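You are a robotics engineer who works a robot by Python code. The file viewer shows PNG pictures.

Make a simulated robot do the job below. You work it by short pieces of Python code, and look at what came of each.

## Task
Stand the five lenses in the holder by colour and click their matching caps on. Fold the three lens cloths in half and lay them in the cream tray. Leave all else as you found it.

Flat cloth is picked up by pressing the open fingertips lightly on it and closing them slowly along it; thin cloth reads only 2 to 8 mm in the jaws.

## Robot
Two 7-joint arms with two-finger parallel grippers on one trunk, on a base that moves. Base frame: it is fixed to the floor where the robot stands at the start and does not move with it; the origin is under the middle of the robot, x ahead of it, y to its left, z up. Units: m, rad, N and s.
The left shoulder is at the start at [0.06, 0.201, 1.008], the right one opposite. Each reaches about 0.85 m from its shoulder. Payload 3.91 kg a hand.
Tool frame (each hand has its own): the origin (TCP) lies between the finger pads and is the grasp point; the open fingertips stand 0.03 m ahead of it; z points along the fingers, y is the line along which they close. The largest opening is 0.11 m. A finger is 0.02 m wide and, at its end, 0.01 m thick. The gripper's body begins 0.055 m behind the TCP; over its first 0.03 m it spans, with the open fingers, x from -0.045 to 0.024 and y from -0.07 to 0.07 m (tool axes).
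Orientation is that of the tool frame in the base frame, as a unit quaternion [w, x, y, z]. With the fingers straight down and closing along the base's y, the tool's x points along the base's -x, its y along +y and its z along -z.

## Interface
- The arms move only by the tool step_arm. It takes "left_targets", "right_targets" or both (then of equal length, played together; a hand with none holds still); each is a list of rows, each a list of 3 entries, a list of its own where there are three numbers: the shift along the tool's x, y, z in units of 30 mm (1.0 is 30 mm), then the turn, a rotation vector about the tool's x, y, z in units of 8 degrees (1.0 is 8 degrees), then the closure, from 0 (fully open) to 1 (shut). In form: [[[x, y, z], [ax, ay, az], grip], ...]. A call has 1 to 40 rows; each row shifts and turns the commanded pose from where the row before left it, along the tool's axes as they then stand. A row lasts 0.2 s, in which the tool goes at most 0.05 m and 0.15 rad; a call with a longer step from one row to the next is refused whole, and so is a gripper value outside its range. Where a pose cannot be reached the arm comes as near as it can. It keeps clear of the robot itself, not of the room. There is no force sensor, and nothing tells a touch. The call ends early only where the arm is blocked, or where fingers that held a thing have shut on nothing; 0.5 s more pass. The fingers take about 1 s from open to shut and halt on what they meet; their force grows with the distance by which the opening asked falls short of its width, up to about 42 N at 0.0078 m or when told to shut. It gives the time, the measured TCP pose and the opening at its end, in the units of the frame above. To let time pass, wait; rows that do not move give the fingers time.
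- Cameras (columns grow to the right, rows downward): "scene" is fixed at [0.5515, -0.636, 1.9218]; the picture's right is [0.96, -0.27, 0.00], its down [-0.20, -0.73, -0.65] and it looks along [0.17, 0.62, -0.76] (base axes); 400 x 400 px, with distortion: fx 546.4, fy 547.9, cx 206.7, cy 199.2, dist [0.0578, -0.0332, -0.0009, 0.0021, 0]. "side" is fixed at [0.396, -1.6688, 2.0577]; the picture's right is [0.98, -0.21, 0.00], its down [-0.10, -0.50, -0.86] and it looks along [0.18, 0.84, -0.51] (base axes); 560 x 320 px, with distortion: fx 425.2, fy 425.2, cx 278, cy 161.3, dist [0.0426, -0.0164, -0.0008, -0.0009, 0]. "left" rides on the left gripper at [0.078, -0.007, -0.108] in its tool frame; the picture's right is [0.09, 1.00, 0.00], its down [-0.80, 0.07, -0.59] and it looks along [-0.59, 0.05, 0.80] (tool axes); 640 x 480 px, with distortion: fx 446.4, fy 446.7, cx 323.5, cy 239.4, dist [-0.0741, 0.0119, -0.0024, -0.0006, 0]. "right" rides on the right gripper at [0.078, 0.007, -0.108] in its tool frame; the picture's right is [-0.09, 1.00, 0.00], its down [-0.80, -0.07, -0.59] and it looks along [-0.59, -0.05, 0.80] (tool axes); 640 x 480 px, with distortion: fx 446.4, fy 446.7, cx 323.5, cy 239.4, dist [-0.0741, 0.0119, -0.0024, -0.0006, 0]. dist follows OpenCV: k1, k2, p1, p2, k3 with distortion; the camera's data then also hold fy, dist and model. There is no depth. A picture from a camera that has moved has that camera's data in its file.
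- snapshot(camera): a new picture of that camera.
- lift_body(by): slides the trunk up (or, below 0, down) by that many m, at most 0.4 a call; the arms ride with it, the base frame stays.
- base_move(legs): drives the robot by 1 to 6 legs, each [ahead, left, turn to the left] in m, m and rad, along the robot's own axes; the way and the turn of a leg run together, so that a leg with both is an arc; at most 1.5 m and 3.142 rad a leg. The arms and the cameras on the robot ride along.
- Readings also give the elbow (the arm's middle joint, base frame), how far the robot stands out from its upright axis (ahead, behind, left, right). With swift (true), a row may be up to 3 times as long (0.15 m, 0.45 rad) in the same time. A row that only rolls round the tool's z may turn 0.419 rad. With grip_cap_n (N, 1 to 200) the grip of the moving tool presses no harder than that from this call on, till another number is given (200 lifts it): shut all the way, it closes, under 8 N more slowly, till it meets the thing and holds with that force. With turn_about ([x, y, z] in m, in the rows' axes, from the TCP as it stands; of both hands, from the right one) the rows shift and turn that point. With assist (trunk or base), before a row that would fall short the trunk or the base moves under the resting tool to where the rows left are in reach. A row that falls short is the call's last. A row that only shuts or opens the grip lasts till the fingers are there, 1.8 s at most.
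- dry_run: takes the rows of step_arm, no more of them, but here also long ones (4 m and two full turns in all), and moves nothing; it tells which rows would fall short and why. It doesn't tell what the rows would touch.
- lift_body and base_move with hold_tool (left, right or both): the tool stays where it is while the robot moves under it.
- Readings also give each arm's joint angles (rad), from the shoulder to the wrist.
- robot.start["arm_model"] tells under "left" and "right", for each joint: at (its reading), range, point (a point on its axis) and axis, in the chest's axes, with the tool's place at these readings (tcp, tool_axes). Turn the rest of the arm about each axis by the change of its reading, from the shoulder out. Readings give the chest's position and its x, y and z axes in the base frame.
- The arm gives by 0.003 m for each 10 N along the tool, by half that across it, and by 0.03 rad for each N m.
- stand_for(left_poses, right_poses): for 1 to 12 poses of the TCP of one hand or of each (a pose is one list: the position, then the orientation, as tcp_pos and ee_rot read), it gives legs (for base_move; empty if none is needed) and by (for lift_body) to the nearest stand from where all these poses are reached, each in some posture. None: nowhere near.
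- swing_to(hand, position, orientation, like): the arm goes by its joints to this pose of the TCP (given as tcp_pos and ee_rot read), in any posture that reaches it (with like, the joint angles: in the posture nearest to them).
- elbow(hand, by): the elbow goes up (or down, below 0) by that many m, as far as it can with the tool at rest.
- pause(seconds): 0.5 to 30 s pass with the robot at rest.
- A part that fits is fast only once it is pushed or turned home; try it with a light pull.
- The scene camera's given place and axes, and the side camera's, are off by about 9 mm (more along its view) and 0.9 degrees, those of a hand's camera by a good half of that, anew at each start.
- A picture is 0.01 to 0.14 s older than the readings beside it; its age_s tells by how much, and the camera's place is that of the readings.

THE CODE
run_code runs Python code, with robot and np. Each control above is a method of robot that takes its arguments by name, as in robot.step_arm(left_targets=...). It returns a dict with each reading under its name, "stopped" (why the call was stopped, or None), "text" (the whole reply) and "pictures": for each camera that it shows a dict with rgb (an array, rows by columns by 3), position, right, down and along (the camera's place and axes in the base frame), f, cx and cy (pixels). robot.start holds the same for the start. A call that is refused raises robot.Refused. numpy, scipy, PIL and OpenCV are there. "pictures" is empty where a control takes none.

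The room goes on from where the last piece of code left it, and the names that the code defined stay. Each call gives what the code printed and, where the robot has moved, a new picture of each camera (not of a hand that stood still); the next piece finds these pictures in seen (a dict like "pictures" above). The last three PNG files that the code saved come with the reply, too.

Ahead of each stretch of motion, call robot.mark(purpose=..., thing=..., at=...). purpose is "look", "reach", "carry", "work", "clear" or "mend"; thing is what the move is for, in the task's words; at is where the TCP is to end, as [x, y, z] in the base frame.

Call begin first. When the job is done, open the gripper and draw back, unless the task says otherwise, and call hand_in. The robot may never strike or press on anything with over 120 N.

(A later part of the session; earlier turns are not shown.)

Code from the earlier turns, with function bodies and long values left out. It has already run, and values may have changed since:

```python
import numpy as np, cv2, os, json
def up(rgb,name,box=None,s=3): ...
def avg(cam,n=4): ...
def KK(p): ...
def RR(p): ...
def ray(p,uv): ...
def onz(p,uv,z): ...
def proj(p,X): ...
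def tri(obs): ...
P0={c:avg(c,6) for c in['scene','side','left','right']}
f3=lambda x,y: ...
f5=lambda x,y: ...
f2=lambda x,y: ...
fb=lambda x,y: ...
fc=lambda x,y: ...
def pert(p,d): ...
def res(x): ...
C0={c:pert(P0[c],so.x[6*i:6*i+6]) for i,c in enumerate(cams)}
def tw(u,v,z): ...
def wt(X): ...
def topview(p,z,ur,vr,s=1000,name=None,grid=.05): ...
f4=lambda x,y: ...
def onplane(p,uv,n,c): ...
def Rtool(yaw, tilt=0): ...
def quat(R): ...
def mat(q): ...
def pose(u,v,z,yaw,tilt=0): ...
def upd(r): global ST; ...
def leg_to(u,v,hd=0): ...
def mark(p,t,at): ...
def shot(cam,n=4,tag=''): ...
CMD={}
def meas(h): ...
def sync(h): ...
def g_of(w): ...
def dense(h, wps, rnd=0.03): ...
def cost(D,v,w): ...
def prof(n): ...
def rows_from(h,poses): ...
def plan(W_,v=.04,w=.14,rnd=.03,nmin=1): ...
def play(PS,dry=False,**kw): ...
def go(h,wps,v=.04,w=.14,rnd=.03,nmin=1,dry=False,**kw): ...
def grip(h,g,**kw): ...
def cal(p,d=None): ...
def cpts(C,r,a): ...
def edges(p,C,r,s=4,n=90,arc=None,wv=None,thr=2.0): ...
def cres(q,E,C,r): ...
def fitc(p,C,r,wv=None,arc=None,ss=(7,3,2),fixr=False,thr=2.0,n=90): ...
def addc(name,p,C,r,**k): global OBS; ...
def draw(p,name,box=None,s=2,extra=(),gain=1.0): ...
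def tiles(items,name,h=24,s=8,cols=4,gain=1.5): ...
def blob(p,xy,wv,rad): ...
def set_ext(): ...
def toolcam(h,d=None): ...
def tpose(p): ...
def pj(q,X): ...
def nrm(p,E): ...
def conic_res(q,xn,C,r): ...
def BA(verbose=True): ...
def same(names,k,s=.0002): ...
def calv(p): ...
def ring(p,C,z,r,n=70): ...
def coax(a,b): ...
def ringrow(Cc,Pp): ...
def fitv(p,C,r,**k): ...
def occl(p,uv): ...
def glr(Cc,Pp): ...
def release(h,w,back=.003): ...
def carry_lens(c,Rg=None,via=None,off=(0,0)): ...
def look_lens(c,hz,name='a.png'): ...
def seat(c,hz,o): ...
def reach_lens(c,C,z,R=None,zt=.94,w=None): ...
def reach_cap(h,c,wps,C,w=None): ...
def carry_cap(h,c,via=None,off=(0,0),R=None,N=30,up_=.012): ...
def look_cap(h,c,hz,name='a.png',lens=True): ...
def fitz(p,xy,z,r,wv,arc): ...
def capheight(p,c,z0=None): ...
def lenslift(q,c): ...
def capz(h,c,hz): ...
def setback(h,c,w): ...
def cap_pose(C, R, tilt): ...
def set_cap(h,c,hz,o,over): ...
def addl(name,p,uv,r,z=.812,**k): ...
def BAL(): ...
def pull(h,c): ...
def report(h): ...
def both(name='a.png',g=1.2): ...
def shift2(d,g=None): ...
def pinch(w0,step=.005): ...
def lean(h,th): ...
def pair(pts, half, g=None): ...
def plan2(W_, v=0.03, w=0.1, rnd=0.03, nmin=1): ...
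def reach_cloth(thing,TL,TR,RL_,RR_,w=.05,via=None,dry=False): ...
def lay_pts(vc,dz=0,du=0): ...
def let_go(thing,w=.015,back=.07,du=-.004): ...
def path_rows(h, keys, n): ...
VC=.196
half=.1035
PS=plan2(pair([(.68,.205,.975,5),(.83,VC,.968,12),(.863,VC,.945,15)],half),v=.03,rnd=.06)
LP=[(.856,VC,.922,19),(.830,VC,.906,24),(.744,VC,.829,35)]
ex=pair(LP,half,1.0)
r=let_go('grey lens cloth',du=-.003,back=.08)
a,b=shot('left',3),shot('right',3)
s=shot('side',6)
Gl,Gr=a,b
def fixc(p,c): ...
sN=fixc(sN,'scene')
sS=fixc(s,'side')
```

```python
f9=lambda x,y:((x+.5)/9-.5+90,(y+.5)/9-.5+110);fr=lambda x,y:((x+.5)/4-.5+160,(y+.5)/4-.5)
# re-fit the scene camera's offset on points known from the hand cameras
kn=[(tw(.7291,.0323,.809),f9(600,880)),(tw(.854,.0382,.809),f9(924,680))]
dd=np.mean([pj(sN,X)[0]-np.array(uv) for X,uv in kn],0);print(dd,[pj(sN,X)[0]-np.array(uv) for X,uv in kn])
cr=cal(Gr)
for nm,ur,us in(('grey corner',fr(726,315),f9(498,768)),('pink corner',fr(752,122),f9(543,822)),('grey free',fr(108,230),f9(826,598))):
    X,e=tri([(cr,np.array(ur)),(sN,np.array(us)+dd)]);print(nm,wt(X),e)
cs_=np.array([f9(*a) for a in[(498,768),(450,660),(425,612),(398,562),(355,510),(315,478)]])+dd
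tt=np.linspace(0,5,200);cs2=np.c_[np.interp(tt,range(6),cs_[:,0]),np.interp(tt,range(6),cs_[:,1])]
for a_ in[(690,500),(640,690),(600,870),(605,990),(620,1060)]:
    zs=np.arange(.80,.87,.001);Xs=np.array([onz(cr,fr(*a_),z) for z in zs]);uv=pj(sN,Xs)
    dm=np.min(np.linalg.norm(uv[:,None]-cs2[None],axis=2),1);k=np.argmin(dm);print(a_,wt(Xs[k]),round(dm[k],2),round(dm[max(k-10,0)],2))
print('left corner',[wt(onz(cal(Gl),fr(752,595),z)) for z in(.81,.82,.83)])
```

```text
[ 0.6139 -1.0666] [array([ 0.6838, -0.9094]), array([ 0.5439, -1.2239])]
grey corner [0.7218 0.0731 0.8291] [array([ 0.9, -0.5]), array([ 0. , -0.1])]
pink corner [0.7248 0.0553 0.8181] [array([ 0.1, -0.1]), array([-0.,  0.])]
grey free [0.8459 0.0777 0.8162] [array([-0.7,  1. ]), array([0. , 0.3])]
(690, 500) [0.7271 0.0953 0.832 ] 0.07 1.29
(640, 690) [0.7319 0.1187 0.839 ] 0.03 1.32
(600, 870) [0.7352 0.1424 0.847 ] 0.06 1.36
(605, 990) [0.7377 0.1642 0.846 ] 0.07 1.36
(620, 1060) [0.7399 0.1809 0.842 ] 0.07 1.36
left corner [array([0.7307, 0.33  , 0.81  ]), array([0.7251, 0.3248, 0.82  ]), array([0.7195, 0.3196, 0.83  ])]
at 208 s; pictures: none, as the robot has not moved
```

```python
pl,pr=wt(CMD['left'][0]),wt(CMD['right'][0])
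PS={'left':path_rows('left',[(0,*pl,90,35,.015),(.55,.735,.255,.935,40,14,.06),(1,.768,.19,.895,0,0,.085)],17),
    'right':path_rows('right',[(0,*pr,90,35,.015),(.5,.64,-.10,.98,90,15,.06),(1,.62,-.24,1.02,90,0,.11)],17)}
ex={'left':[(tw(.738,.19,.85),Rtool(0),g_of(.085))],'right':[PS['right'][-1]]}
r=play({h:PS[h]+ex[h] for h in PS},dry=True)
if 'every row' in r['text']:
    mark('reach','grey lens cloth',tw(.738,.19,.85));r=play(PS)
    q=shot('left',3);draw(q,'a.png',None,2,gain=1.1)
```

```text
every row is in reach
left at [0.7673 0.1908 0.8949] err mm [-0.7  0.8 -0.1] rot deg [-0.02 -0.11  0.26] w 0.0849 elbow [0.56  0.058 1.294] t 212.7
right at [ 0.6193 -0.2405  1.0196] err mm [-0.7 -0.5 -0.4] rot deg [-0.16  0.03  0.14] w 0.1085 elbow [ 0.398 -0.331  1.429] t 212.7
at 213 s; pictures: scene, right, left, side, a.png
```

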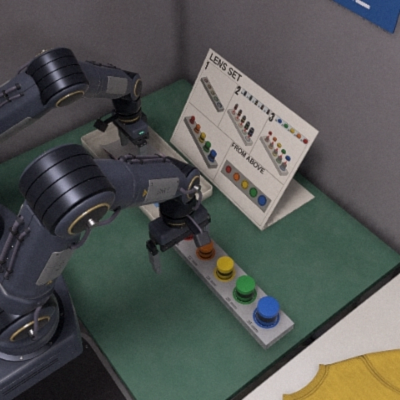

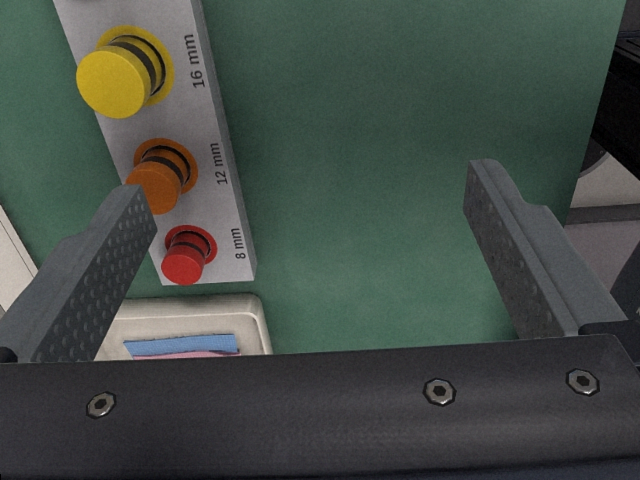

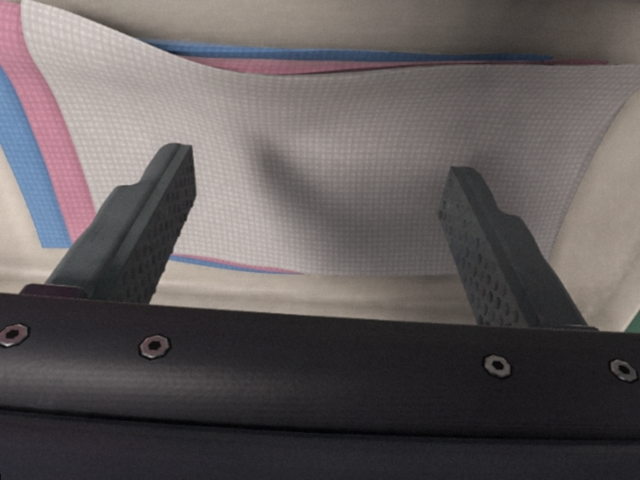

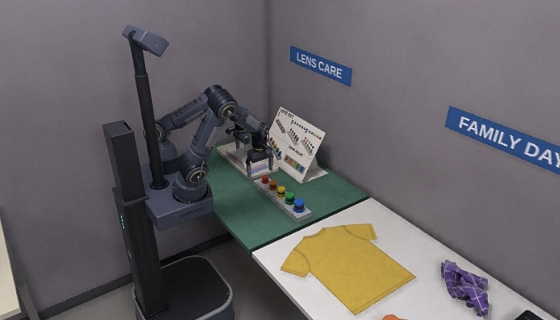

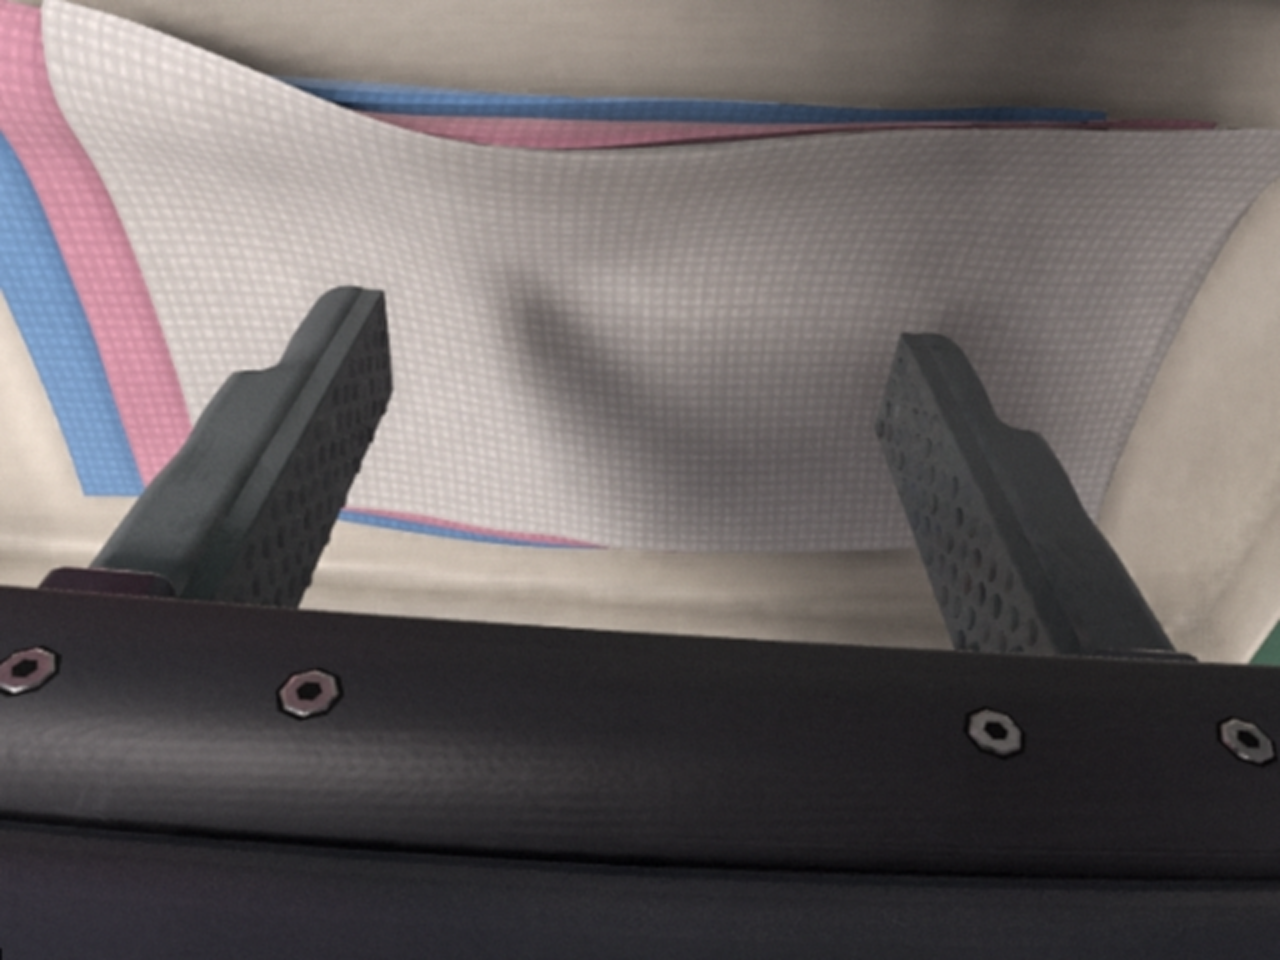

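```python
Lq=cal(q)
cl=np.array([f2(*a) for a in[(60,-5),(160,25),(280,78),(400,128),(480,146),(560,152),(700,146),(900,129),(1100,127),(1270,129)]])
tt=np.linspace(0,9,600);cl2=np.c_[np.interp(tt,range(10),cl[:,0]),np.interp(tt,range(10),cl[:,1])]
def along(cam,uv):
    zs=np.arange(.80,.87,.0005);Xs=np.array([onz(cam,uv,z) for z in zs]);u_=pj(Lq,Xs)
    dm=np.min(np.linalg.norm(u_[:,None]-cl2[None],axis=2),1);k=np.argmin(dm);return wt(Xs[k]),round(dm[k],2)
for a_ in[(726,315),(690,500),(640,690),(600,870),(605,990),(620,1060),(658,1160)]: print(a_,along(cr,fr(*a_)))
for a_ in[(742,0),(750,200),(757,400),(752,595)]: print(a_,along(cal(Gl),fr(*a_)))
```

```text
(726, 315) (array([0.7272, 0.0761, 0.822 ]), np.float64(13.18))
(690, 500) (array([0.7203, 0.0904, 0.8415]), np.float64(2.95))
(640, 690) (array([0.7182, 0.1069, 0.8565]), np.float64(0.2))
(600, 870) (array([0.728 , 0.135 , 0.8555]), np.float64(0.21))
(605, 990) (array([0.7377, 0.1642, 0.846 ]), np.float64(0.3))
(620, 1060) (array([0.7377, 0.1782, 0.8445]), np.float64(0.34))
(658, 1160) (array([0.7359, 0.2005, 0.8405]), np.float64(0.61))
(742, 0) (array([0.7297, 0.2533, 0.831 ]), np.float64(0.18))
(750, 200) (array([0.7282, 0.2743, 0.827 ]), np.float64(0.27))
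(757, 400) (array([0.7269, 0.2985, 0.822 ]), np.float64(0.13))
(752, 595) (array([0.7315, 0.3308, 0.8085]), np.float64(14.24))
at 213 s; pictures: none, as the robot has not moved
```

```python
mark('work','grey lens cloth',tw(.738,.186,.846))
go('left',[(tw(.764,.186,.868),),(tw(.744,.186,.855),),(tw(.739,.186,.8475),)],v=.008,rnd=.008)
q=shot('left',3);draw(q,'a.png',None,2,gain=1.1)
s=shot('side',6);up(s['rgb'],'b.png',(200,120,300,200),12)
```

```text
left at [0.7378 0.1871 0.8488] err mm [-1.2  1.1  1.3] rot deg [-0.25 -0.07  0.14] w 0.0849 elbow [0.567 0.057 1.282] t 214.9
at 215 s; pictures: scene, left, side, a.png, b.png
```

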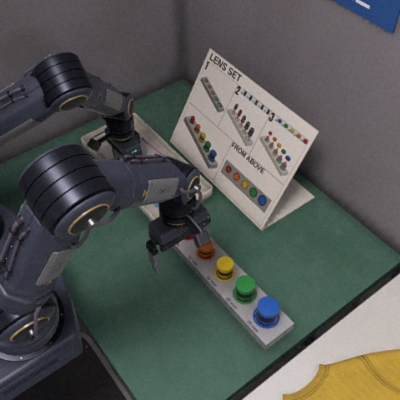

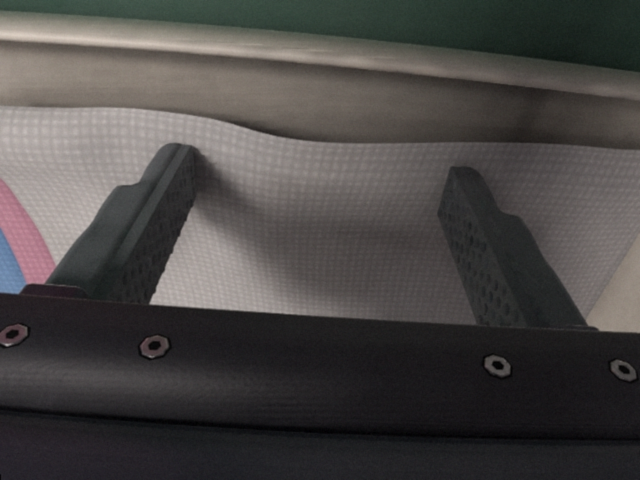

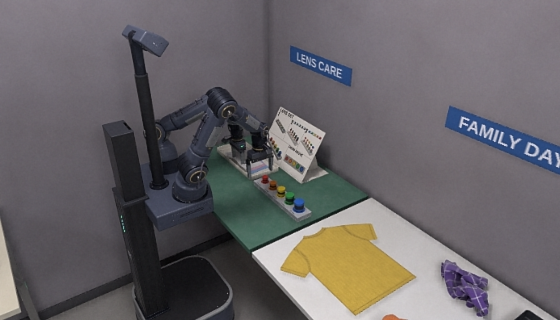

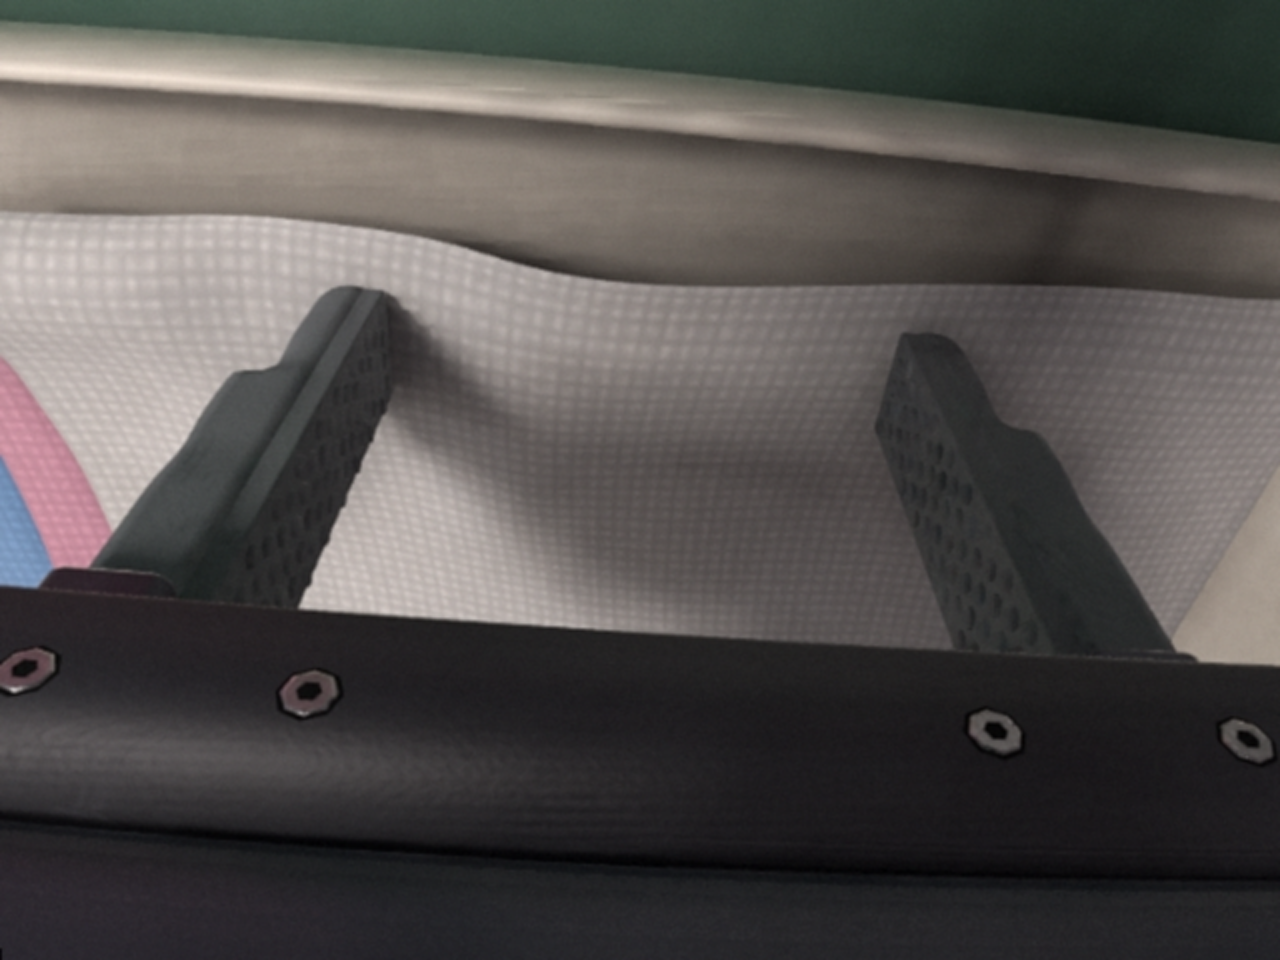

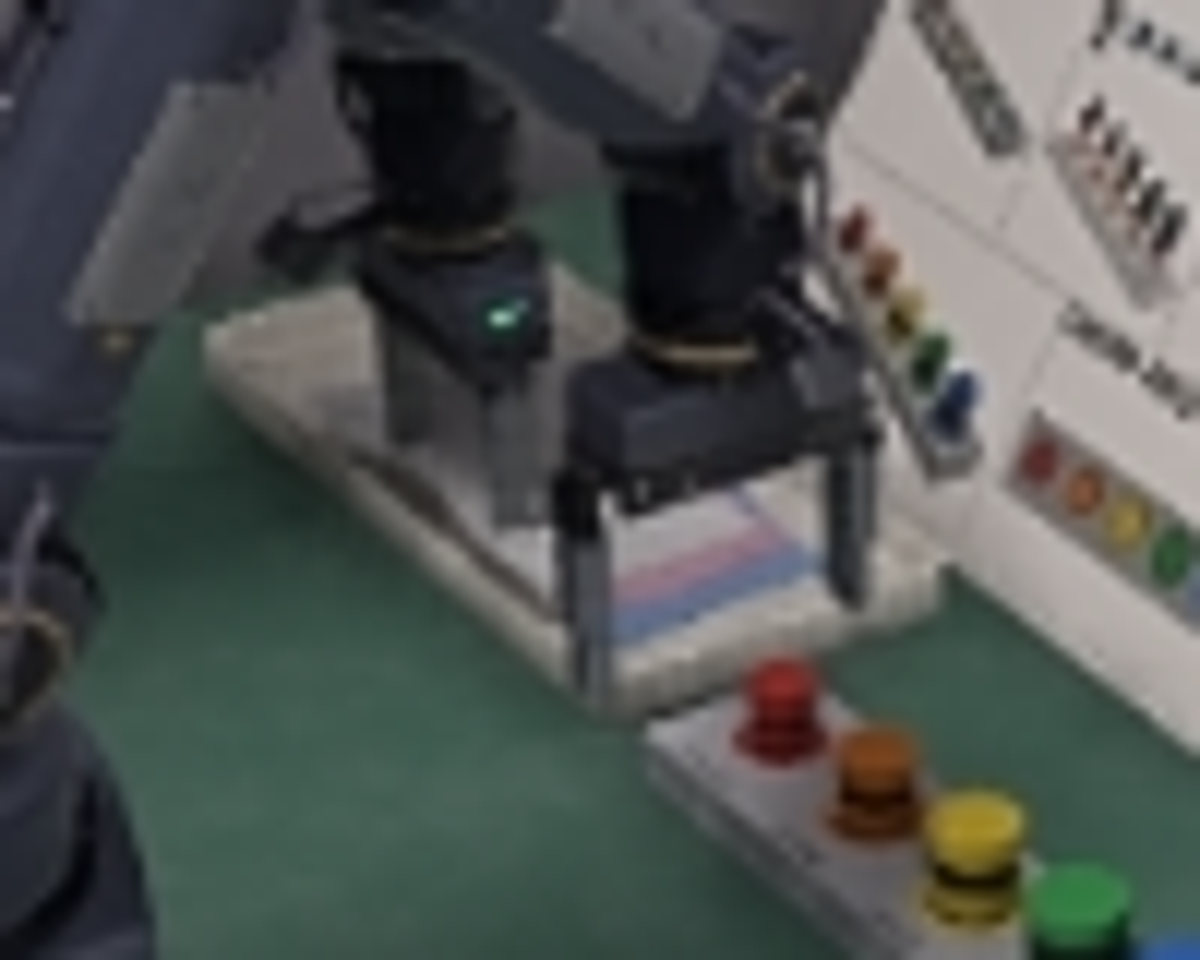

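```python
mark('clear','grey lens cloth',tw(.755,.19,.93))
go('left',[(tw(.739,.186,.87),),(tw(.755,.19,.93),)],v=.015,rnd=.015)
q2=shot('left',3);draw(q2,'a.png',None,2,gain=1.1)
s=shot('side',6);up(s['rgb'],'b.png',(200,120,300,200),12)
s2=shot('scene',6);up(np.clip(s2['rgb']*1.3,0,255),'c.png',(70,100,220,230),8)
```

```text
left at [0.7542 0.1913 0.9302] err mm [-0.8  1.3  0.2] rot deg [-0.02 -0.11  0.14] w 0.0849 elbow [0.541 0.054 1.32 ] t 216.9
at 217 s; pictures: scene, left, side, a.png, b.png, c.png
```

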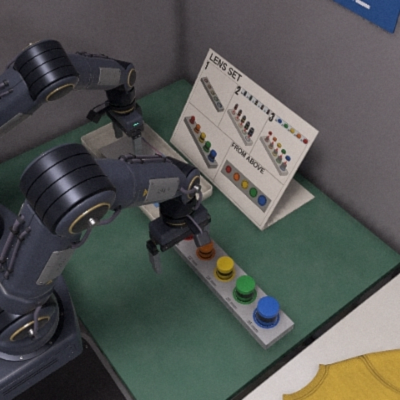

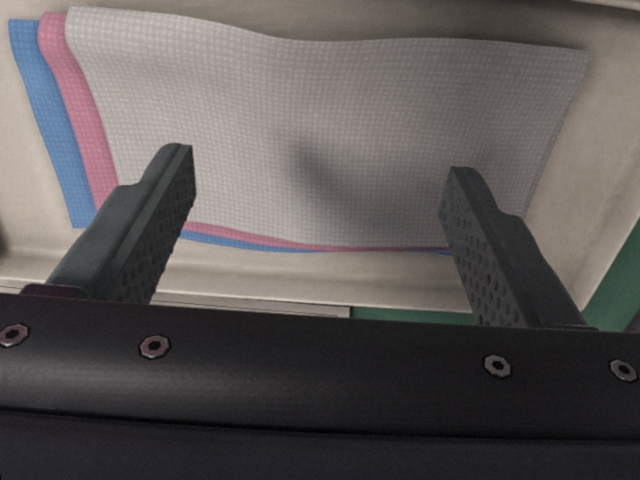

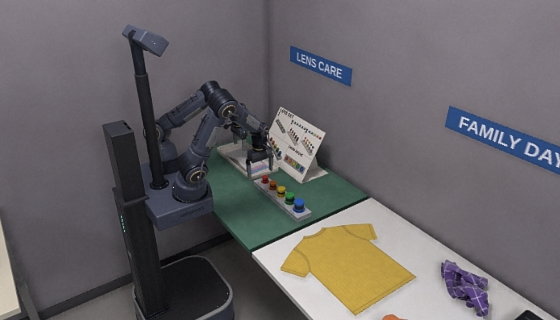

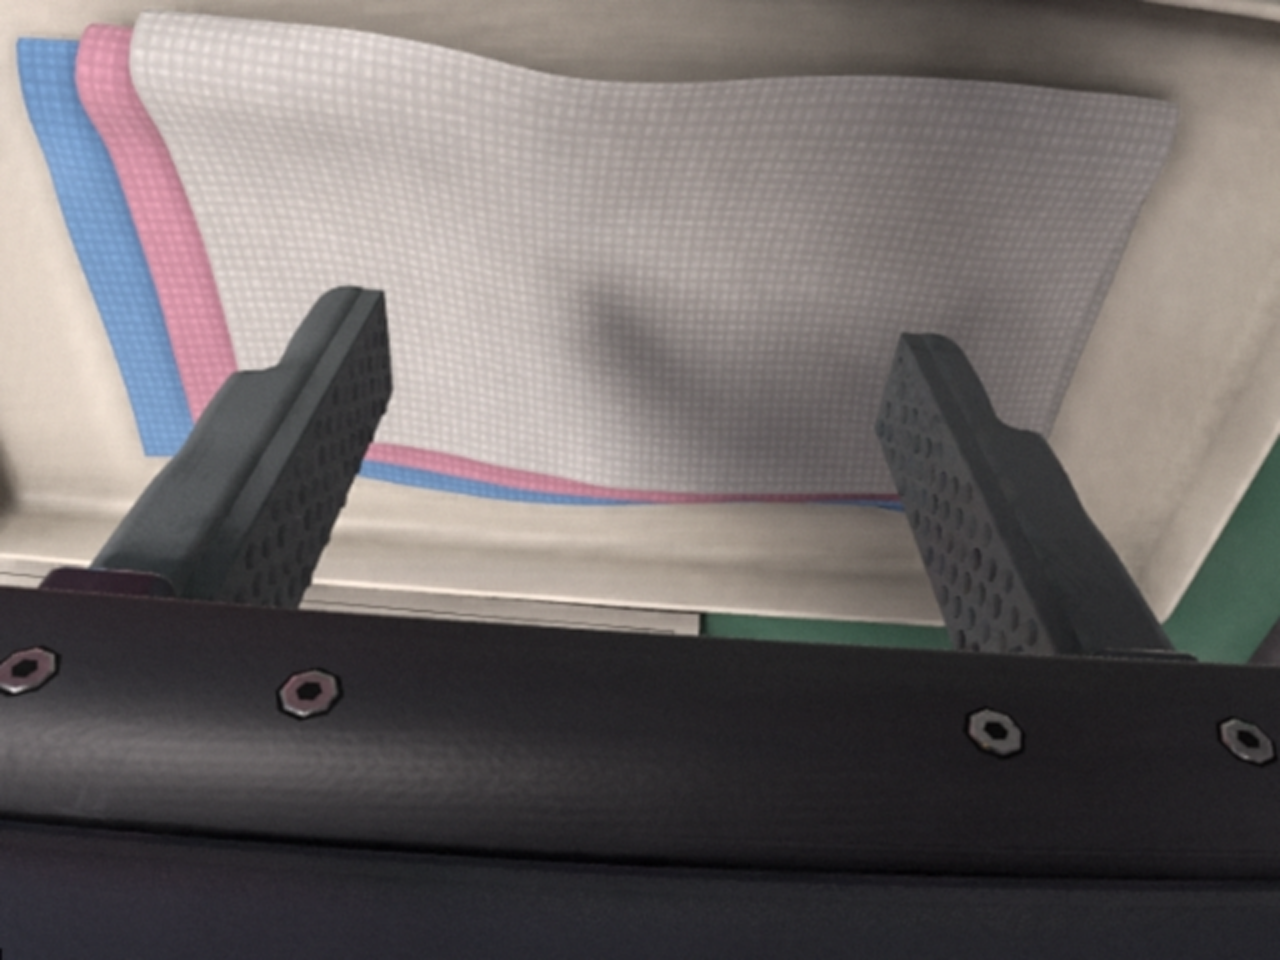

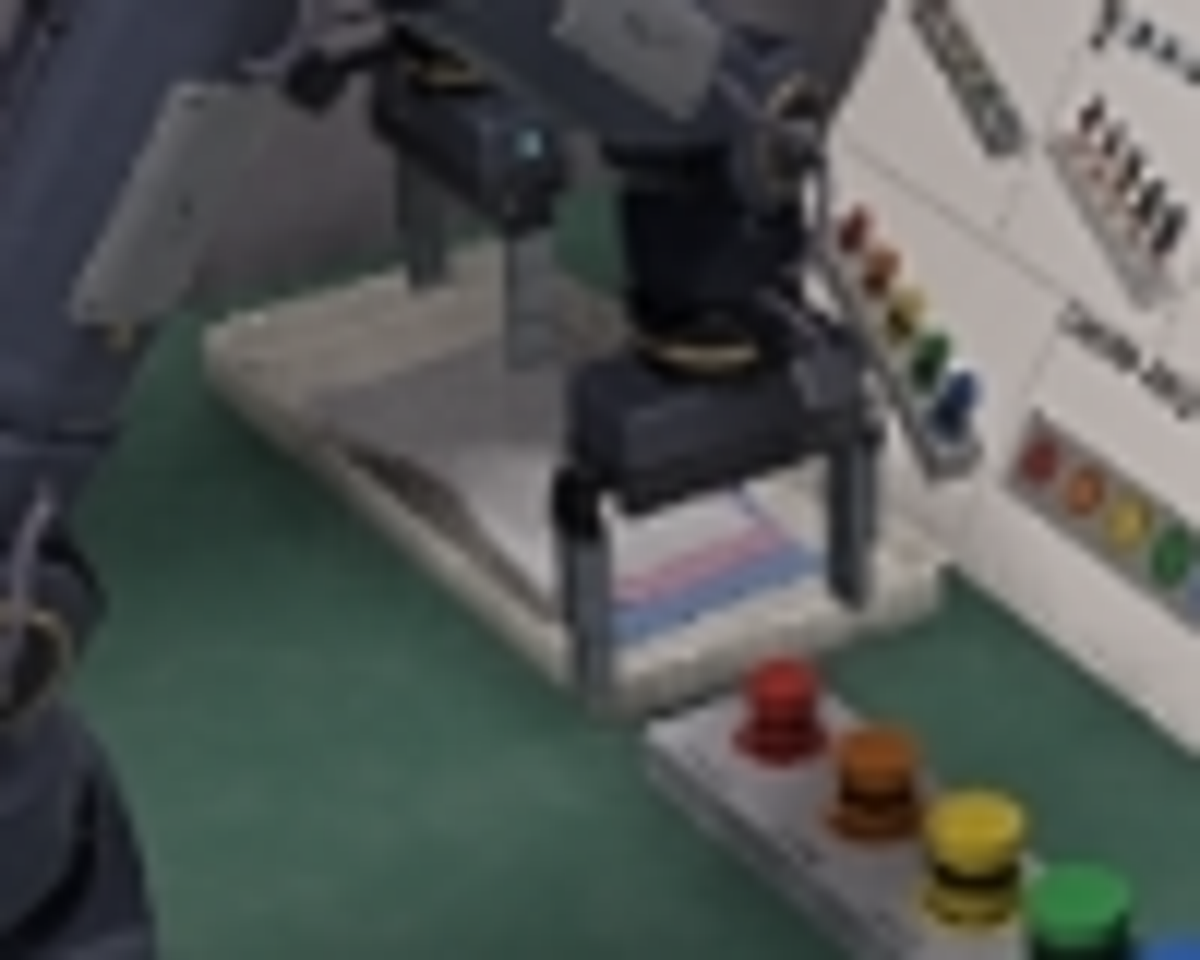

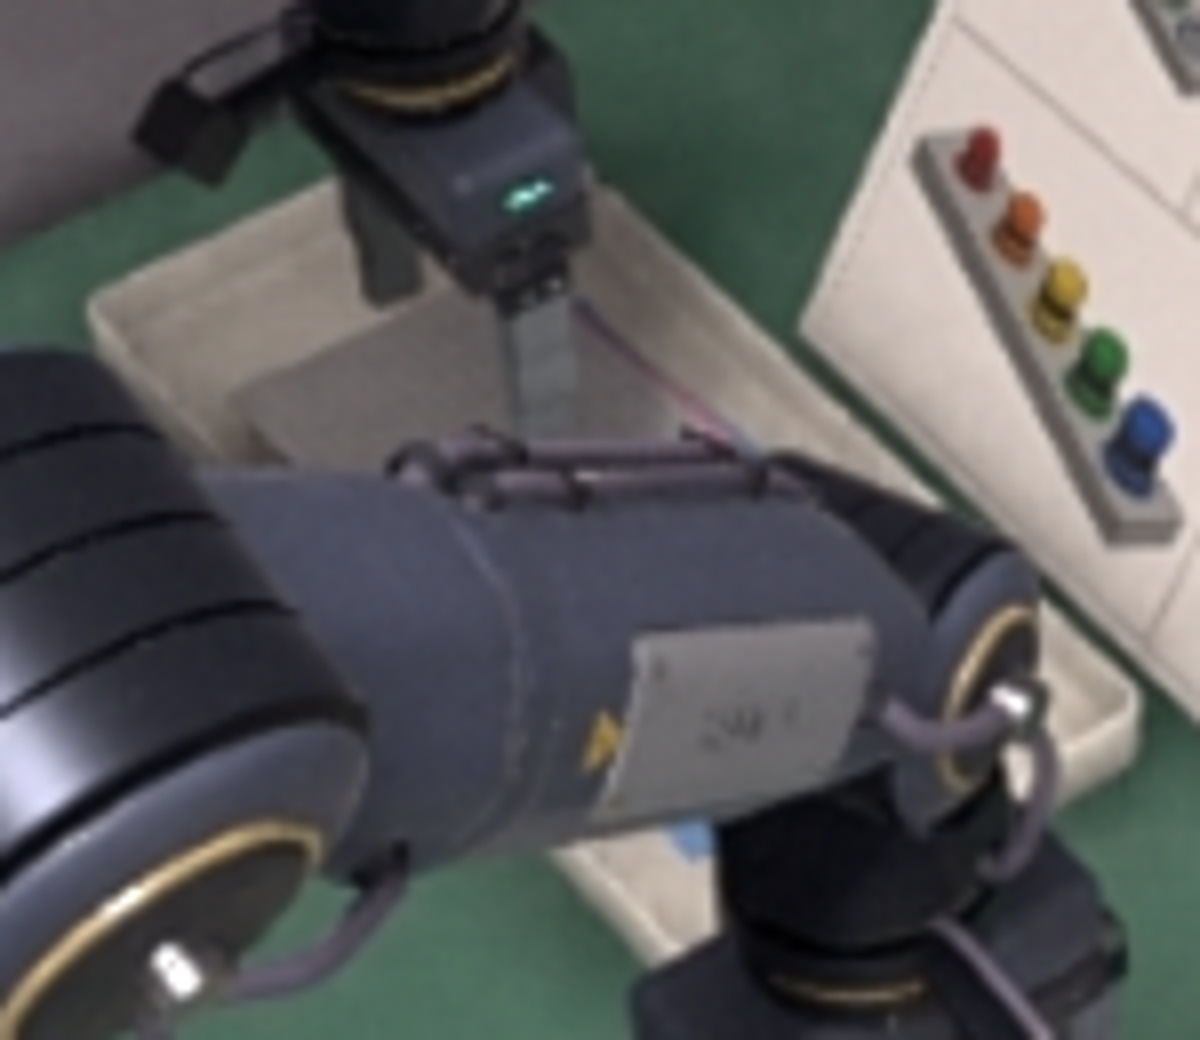

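```python
mark('clear','grey lens cloth',tw(.64,.21,1.02))
go('left',[(tw(.64,.21,1.02),Rtool(0),0.)],v=.035)
q3=shot('left',4);draw(q3,'a.png',None,2,gain=1.1)
Lq=cal(q2)
cl=np.array([f2(*a) for a in[(140,14),(260,18),(380,36),(480,58),(560,76),(640,82),(760,80),(880,75),(1000,82),(1100,93),(1175,101)]])
tt=np.linspace(0,10,800);cl2=np.c_[np.interp(tt,range(11),cl[:,0]),np.interp(tt,range(11),cl[:,1])]
ex=[pj(cal(q3),onz(Lq,cl2[::12],z)) for z in(.815,.825,.835)]
draw(q3,'b.png',(120,110,540,300),3,gain=1.2,extra=ex)
s=shot('side',6);up(s['rgb'],'c.png',(160,95,380,260),6)
```

```text
left at [0.6395 0.2106 1.0195] err mm [-0.5  0.6 -0.5] rot deg [ 0.04 -0.36  0.26] w 0.1082 elbow [0.435 0.059 1.408] t 218.5
at 219 s; pictures: scene, left, side, a.png, b.png, c.png
```

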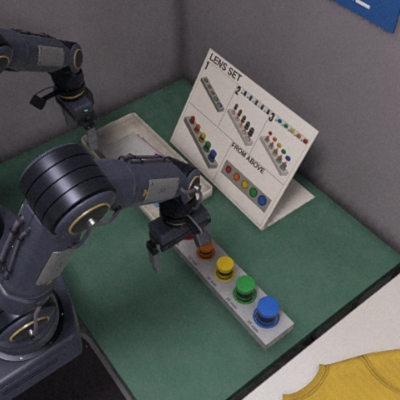

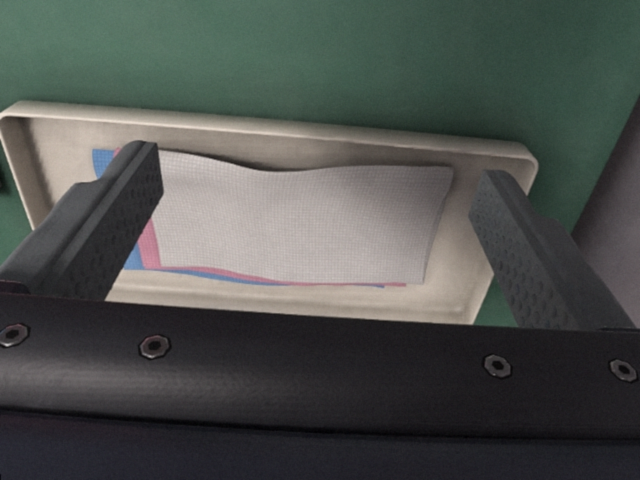

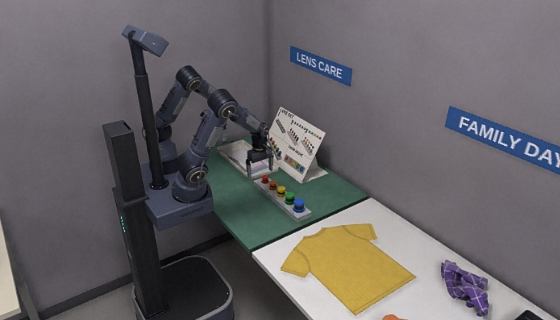

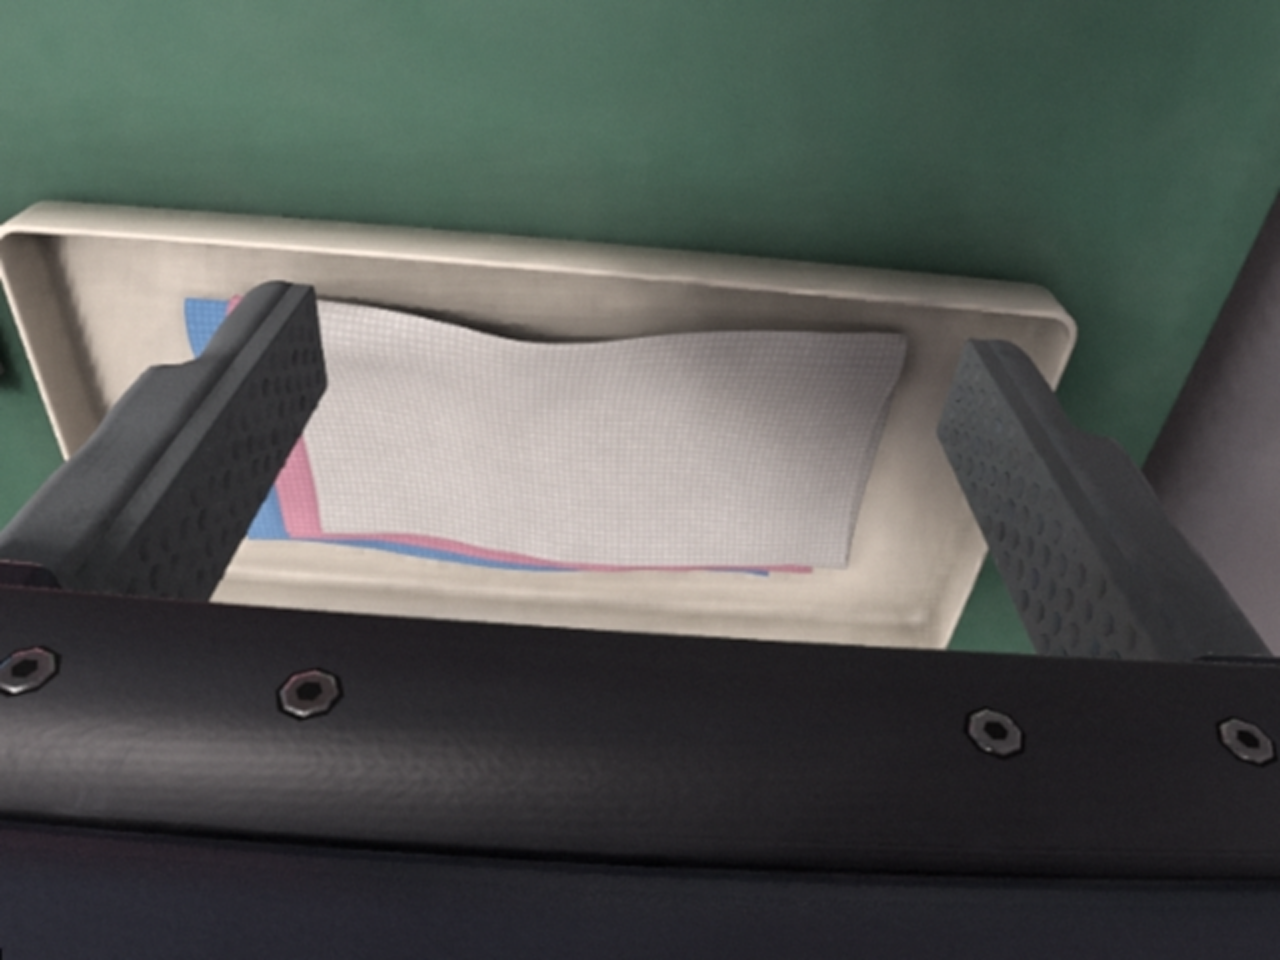

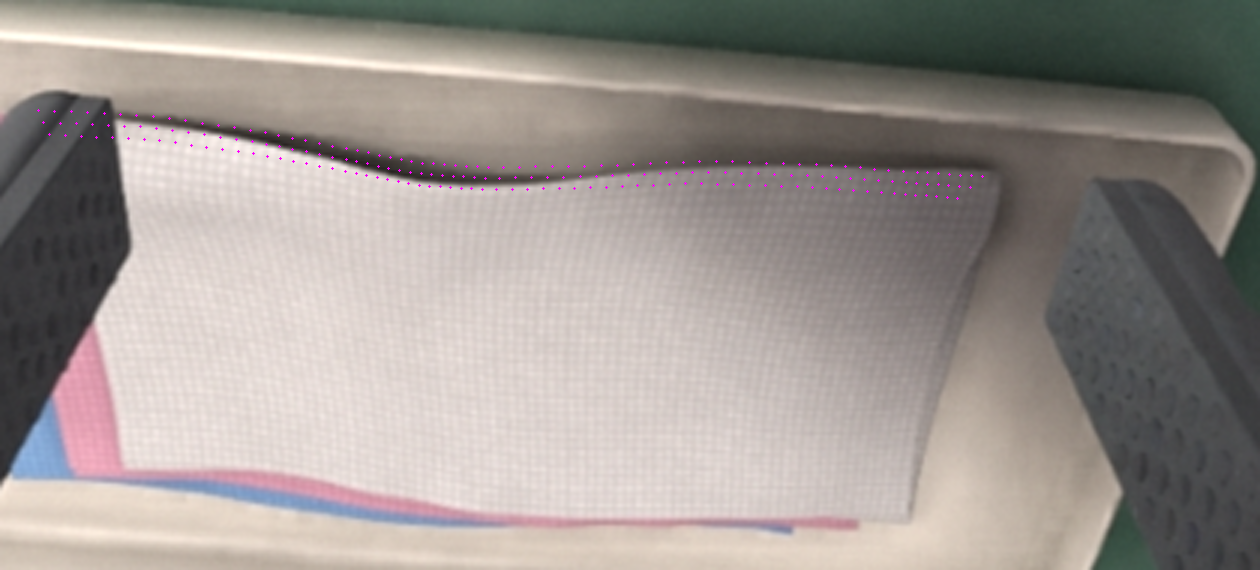

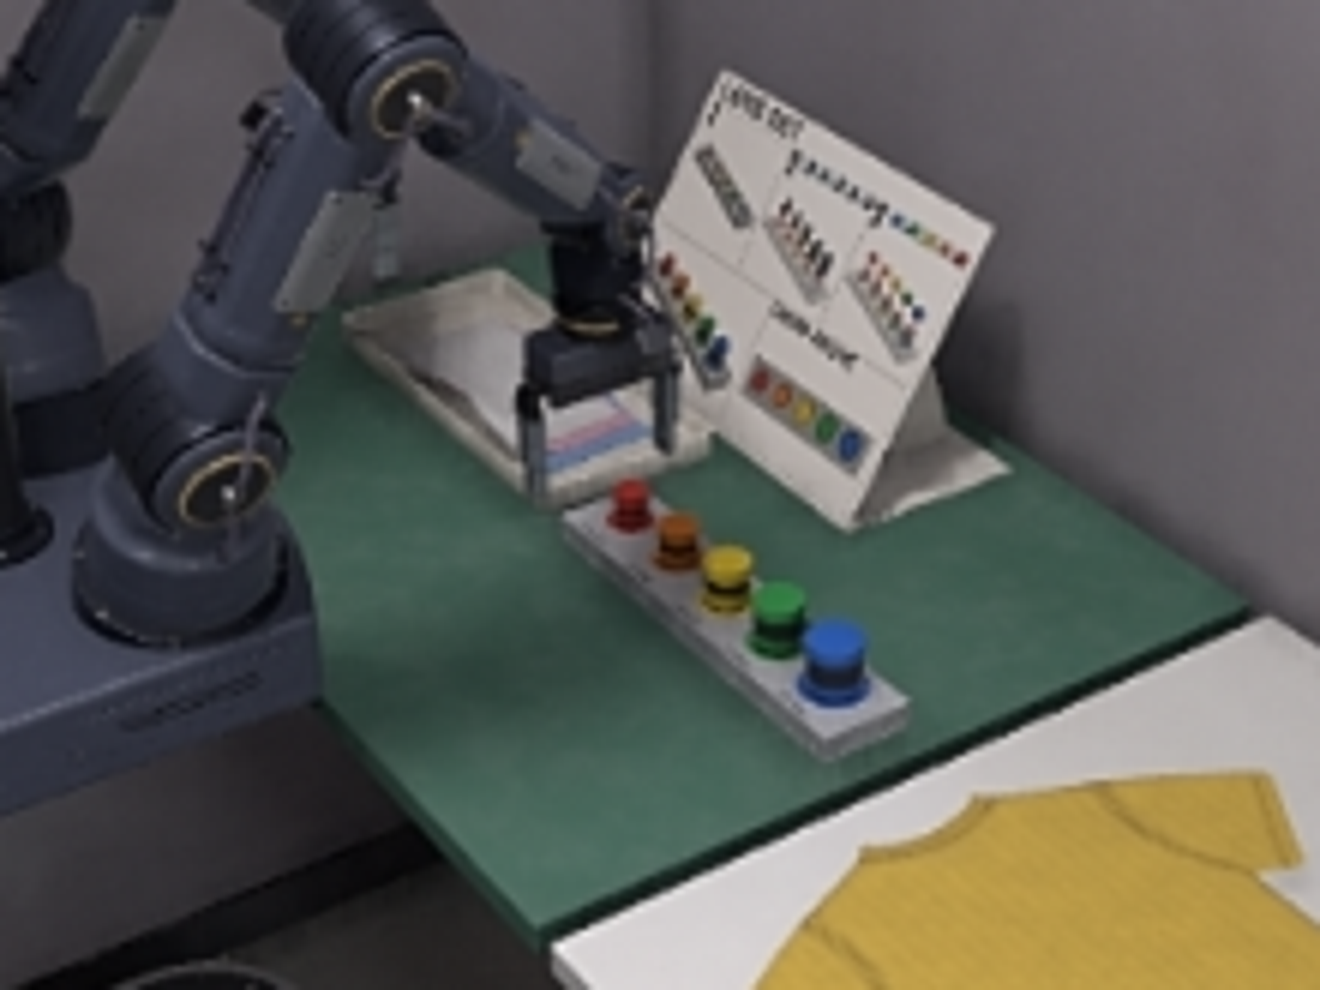

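```python
print('grey corners',wt(onz(cal(q3),[f2(906,335),f2(847,567),f2(322,532)],.814)),wt(onz(cal(q2),[f2(140,14)],.817)))
e=shot('scene',6)
d=np.abs(e['rgb']-P0['scene']['rgb']).max(2);d2=np.abs(s['rgb']-P0['side']['rgb']).max(2)
up(np.hstack([e['rgb'],np.dstack([np.clip(d*4,0,255)]*3)]),'a.png',None,2)
up(np.dstack([np.clip(d2*4,0,255)]*3),'b.png',None,2)
```

```text
grey corners [[0.7158 0.321  0.814 ]
 [0.8385 0.3255 0.814 ]
 [0.8405 0.0796 0.814 ]] [0.7201 0.074  0.817 ]
at 219 s; pictures: a.png, b.png
```

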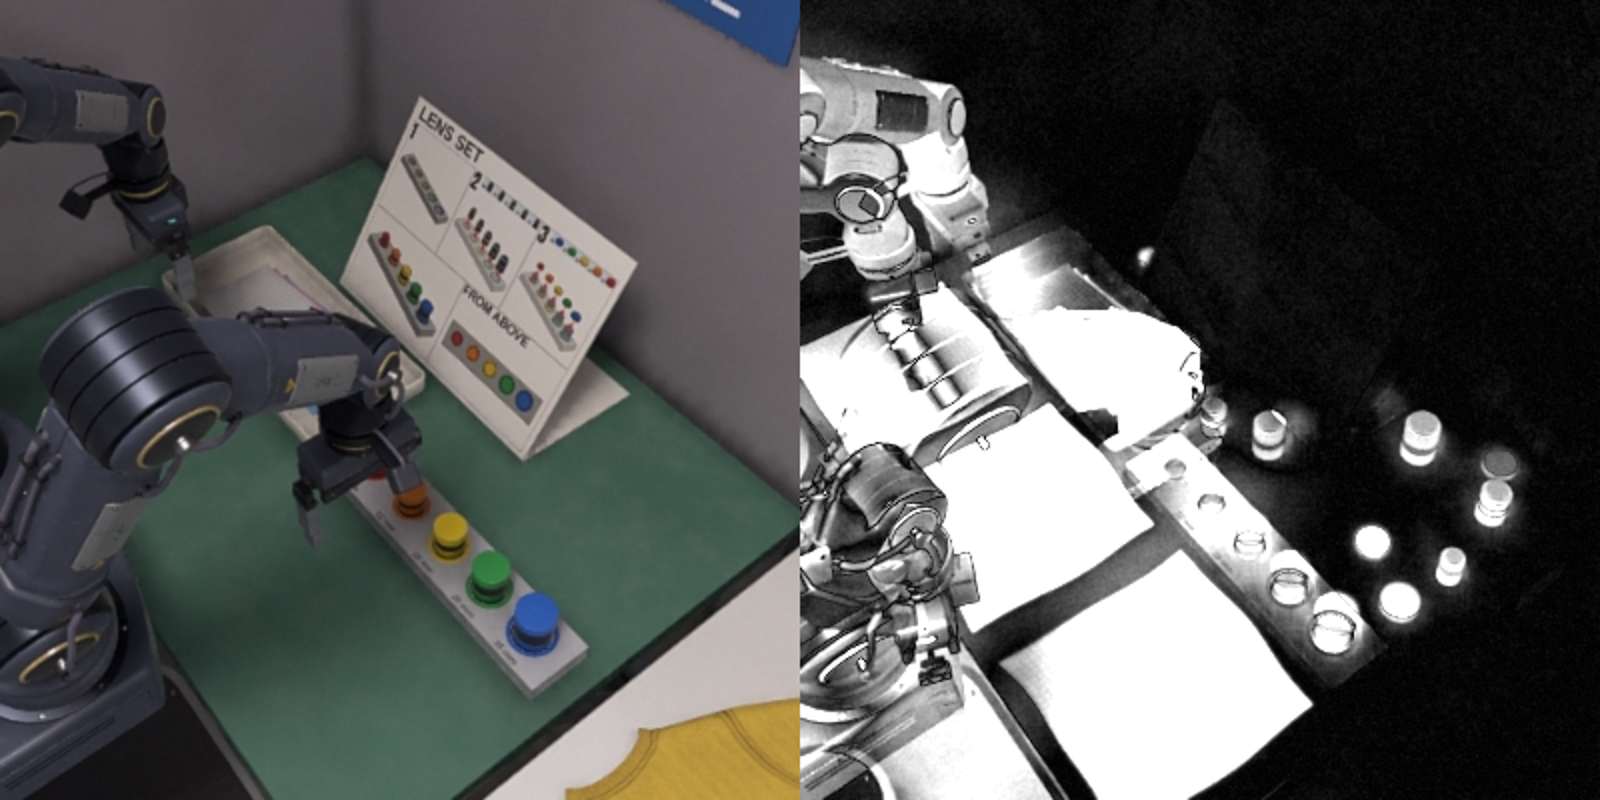

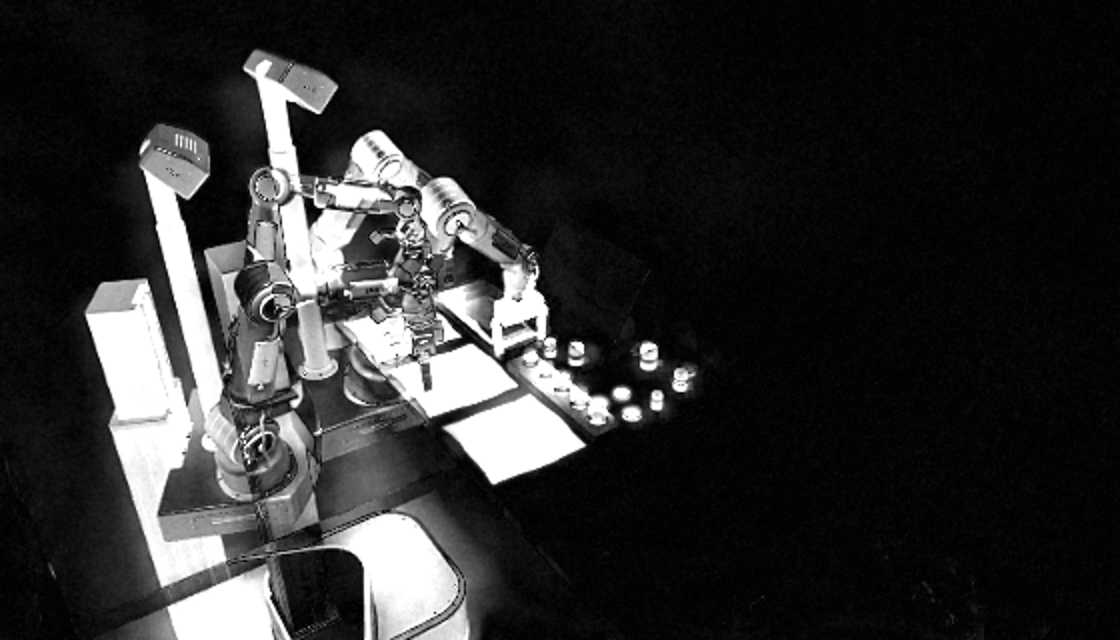

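Request:
hand_in()

```text
Handed in.
```

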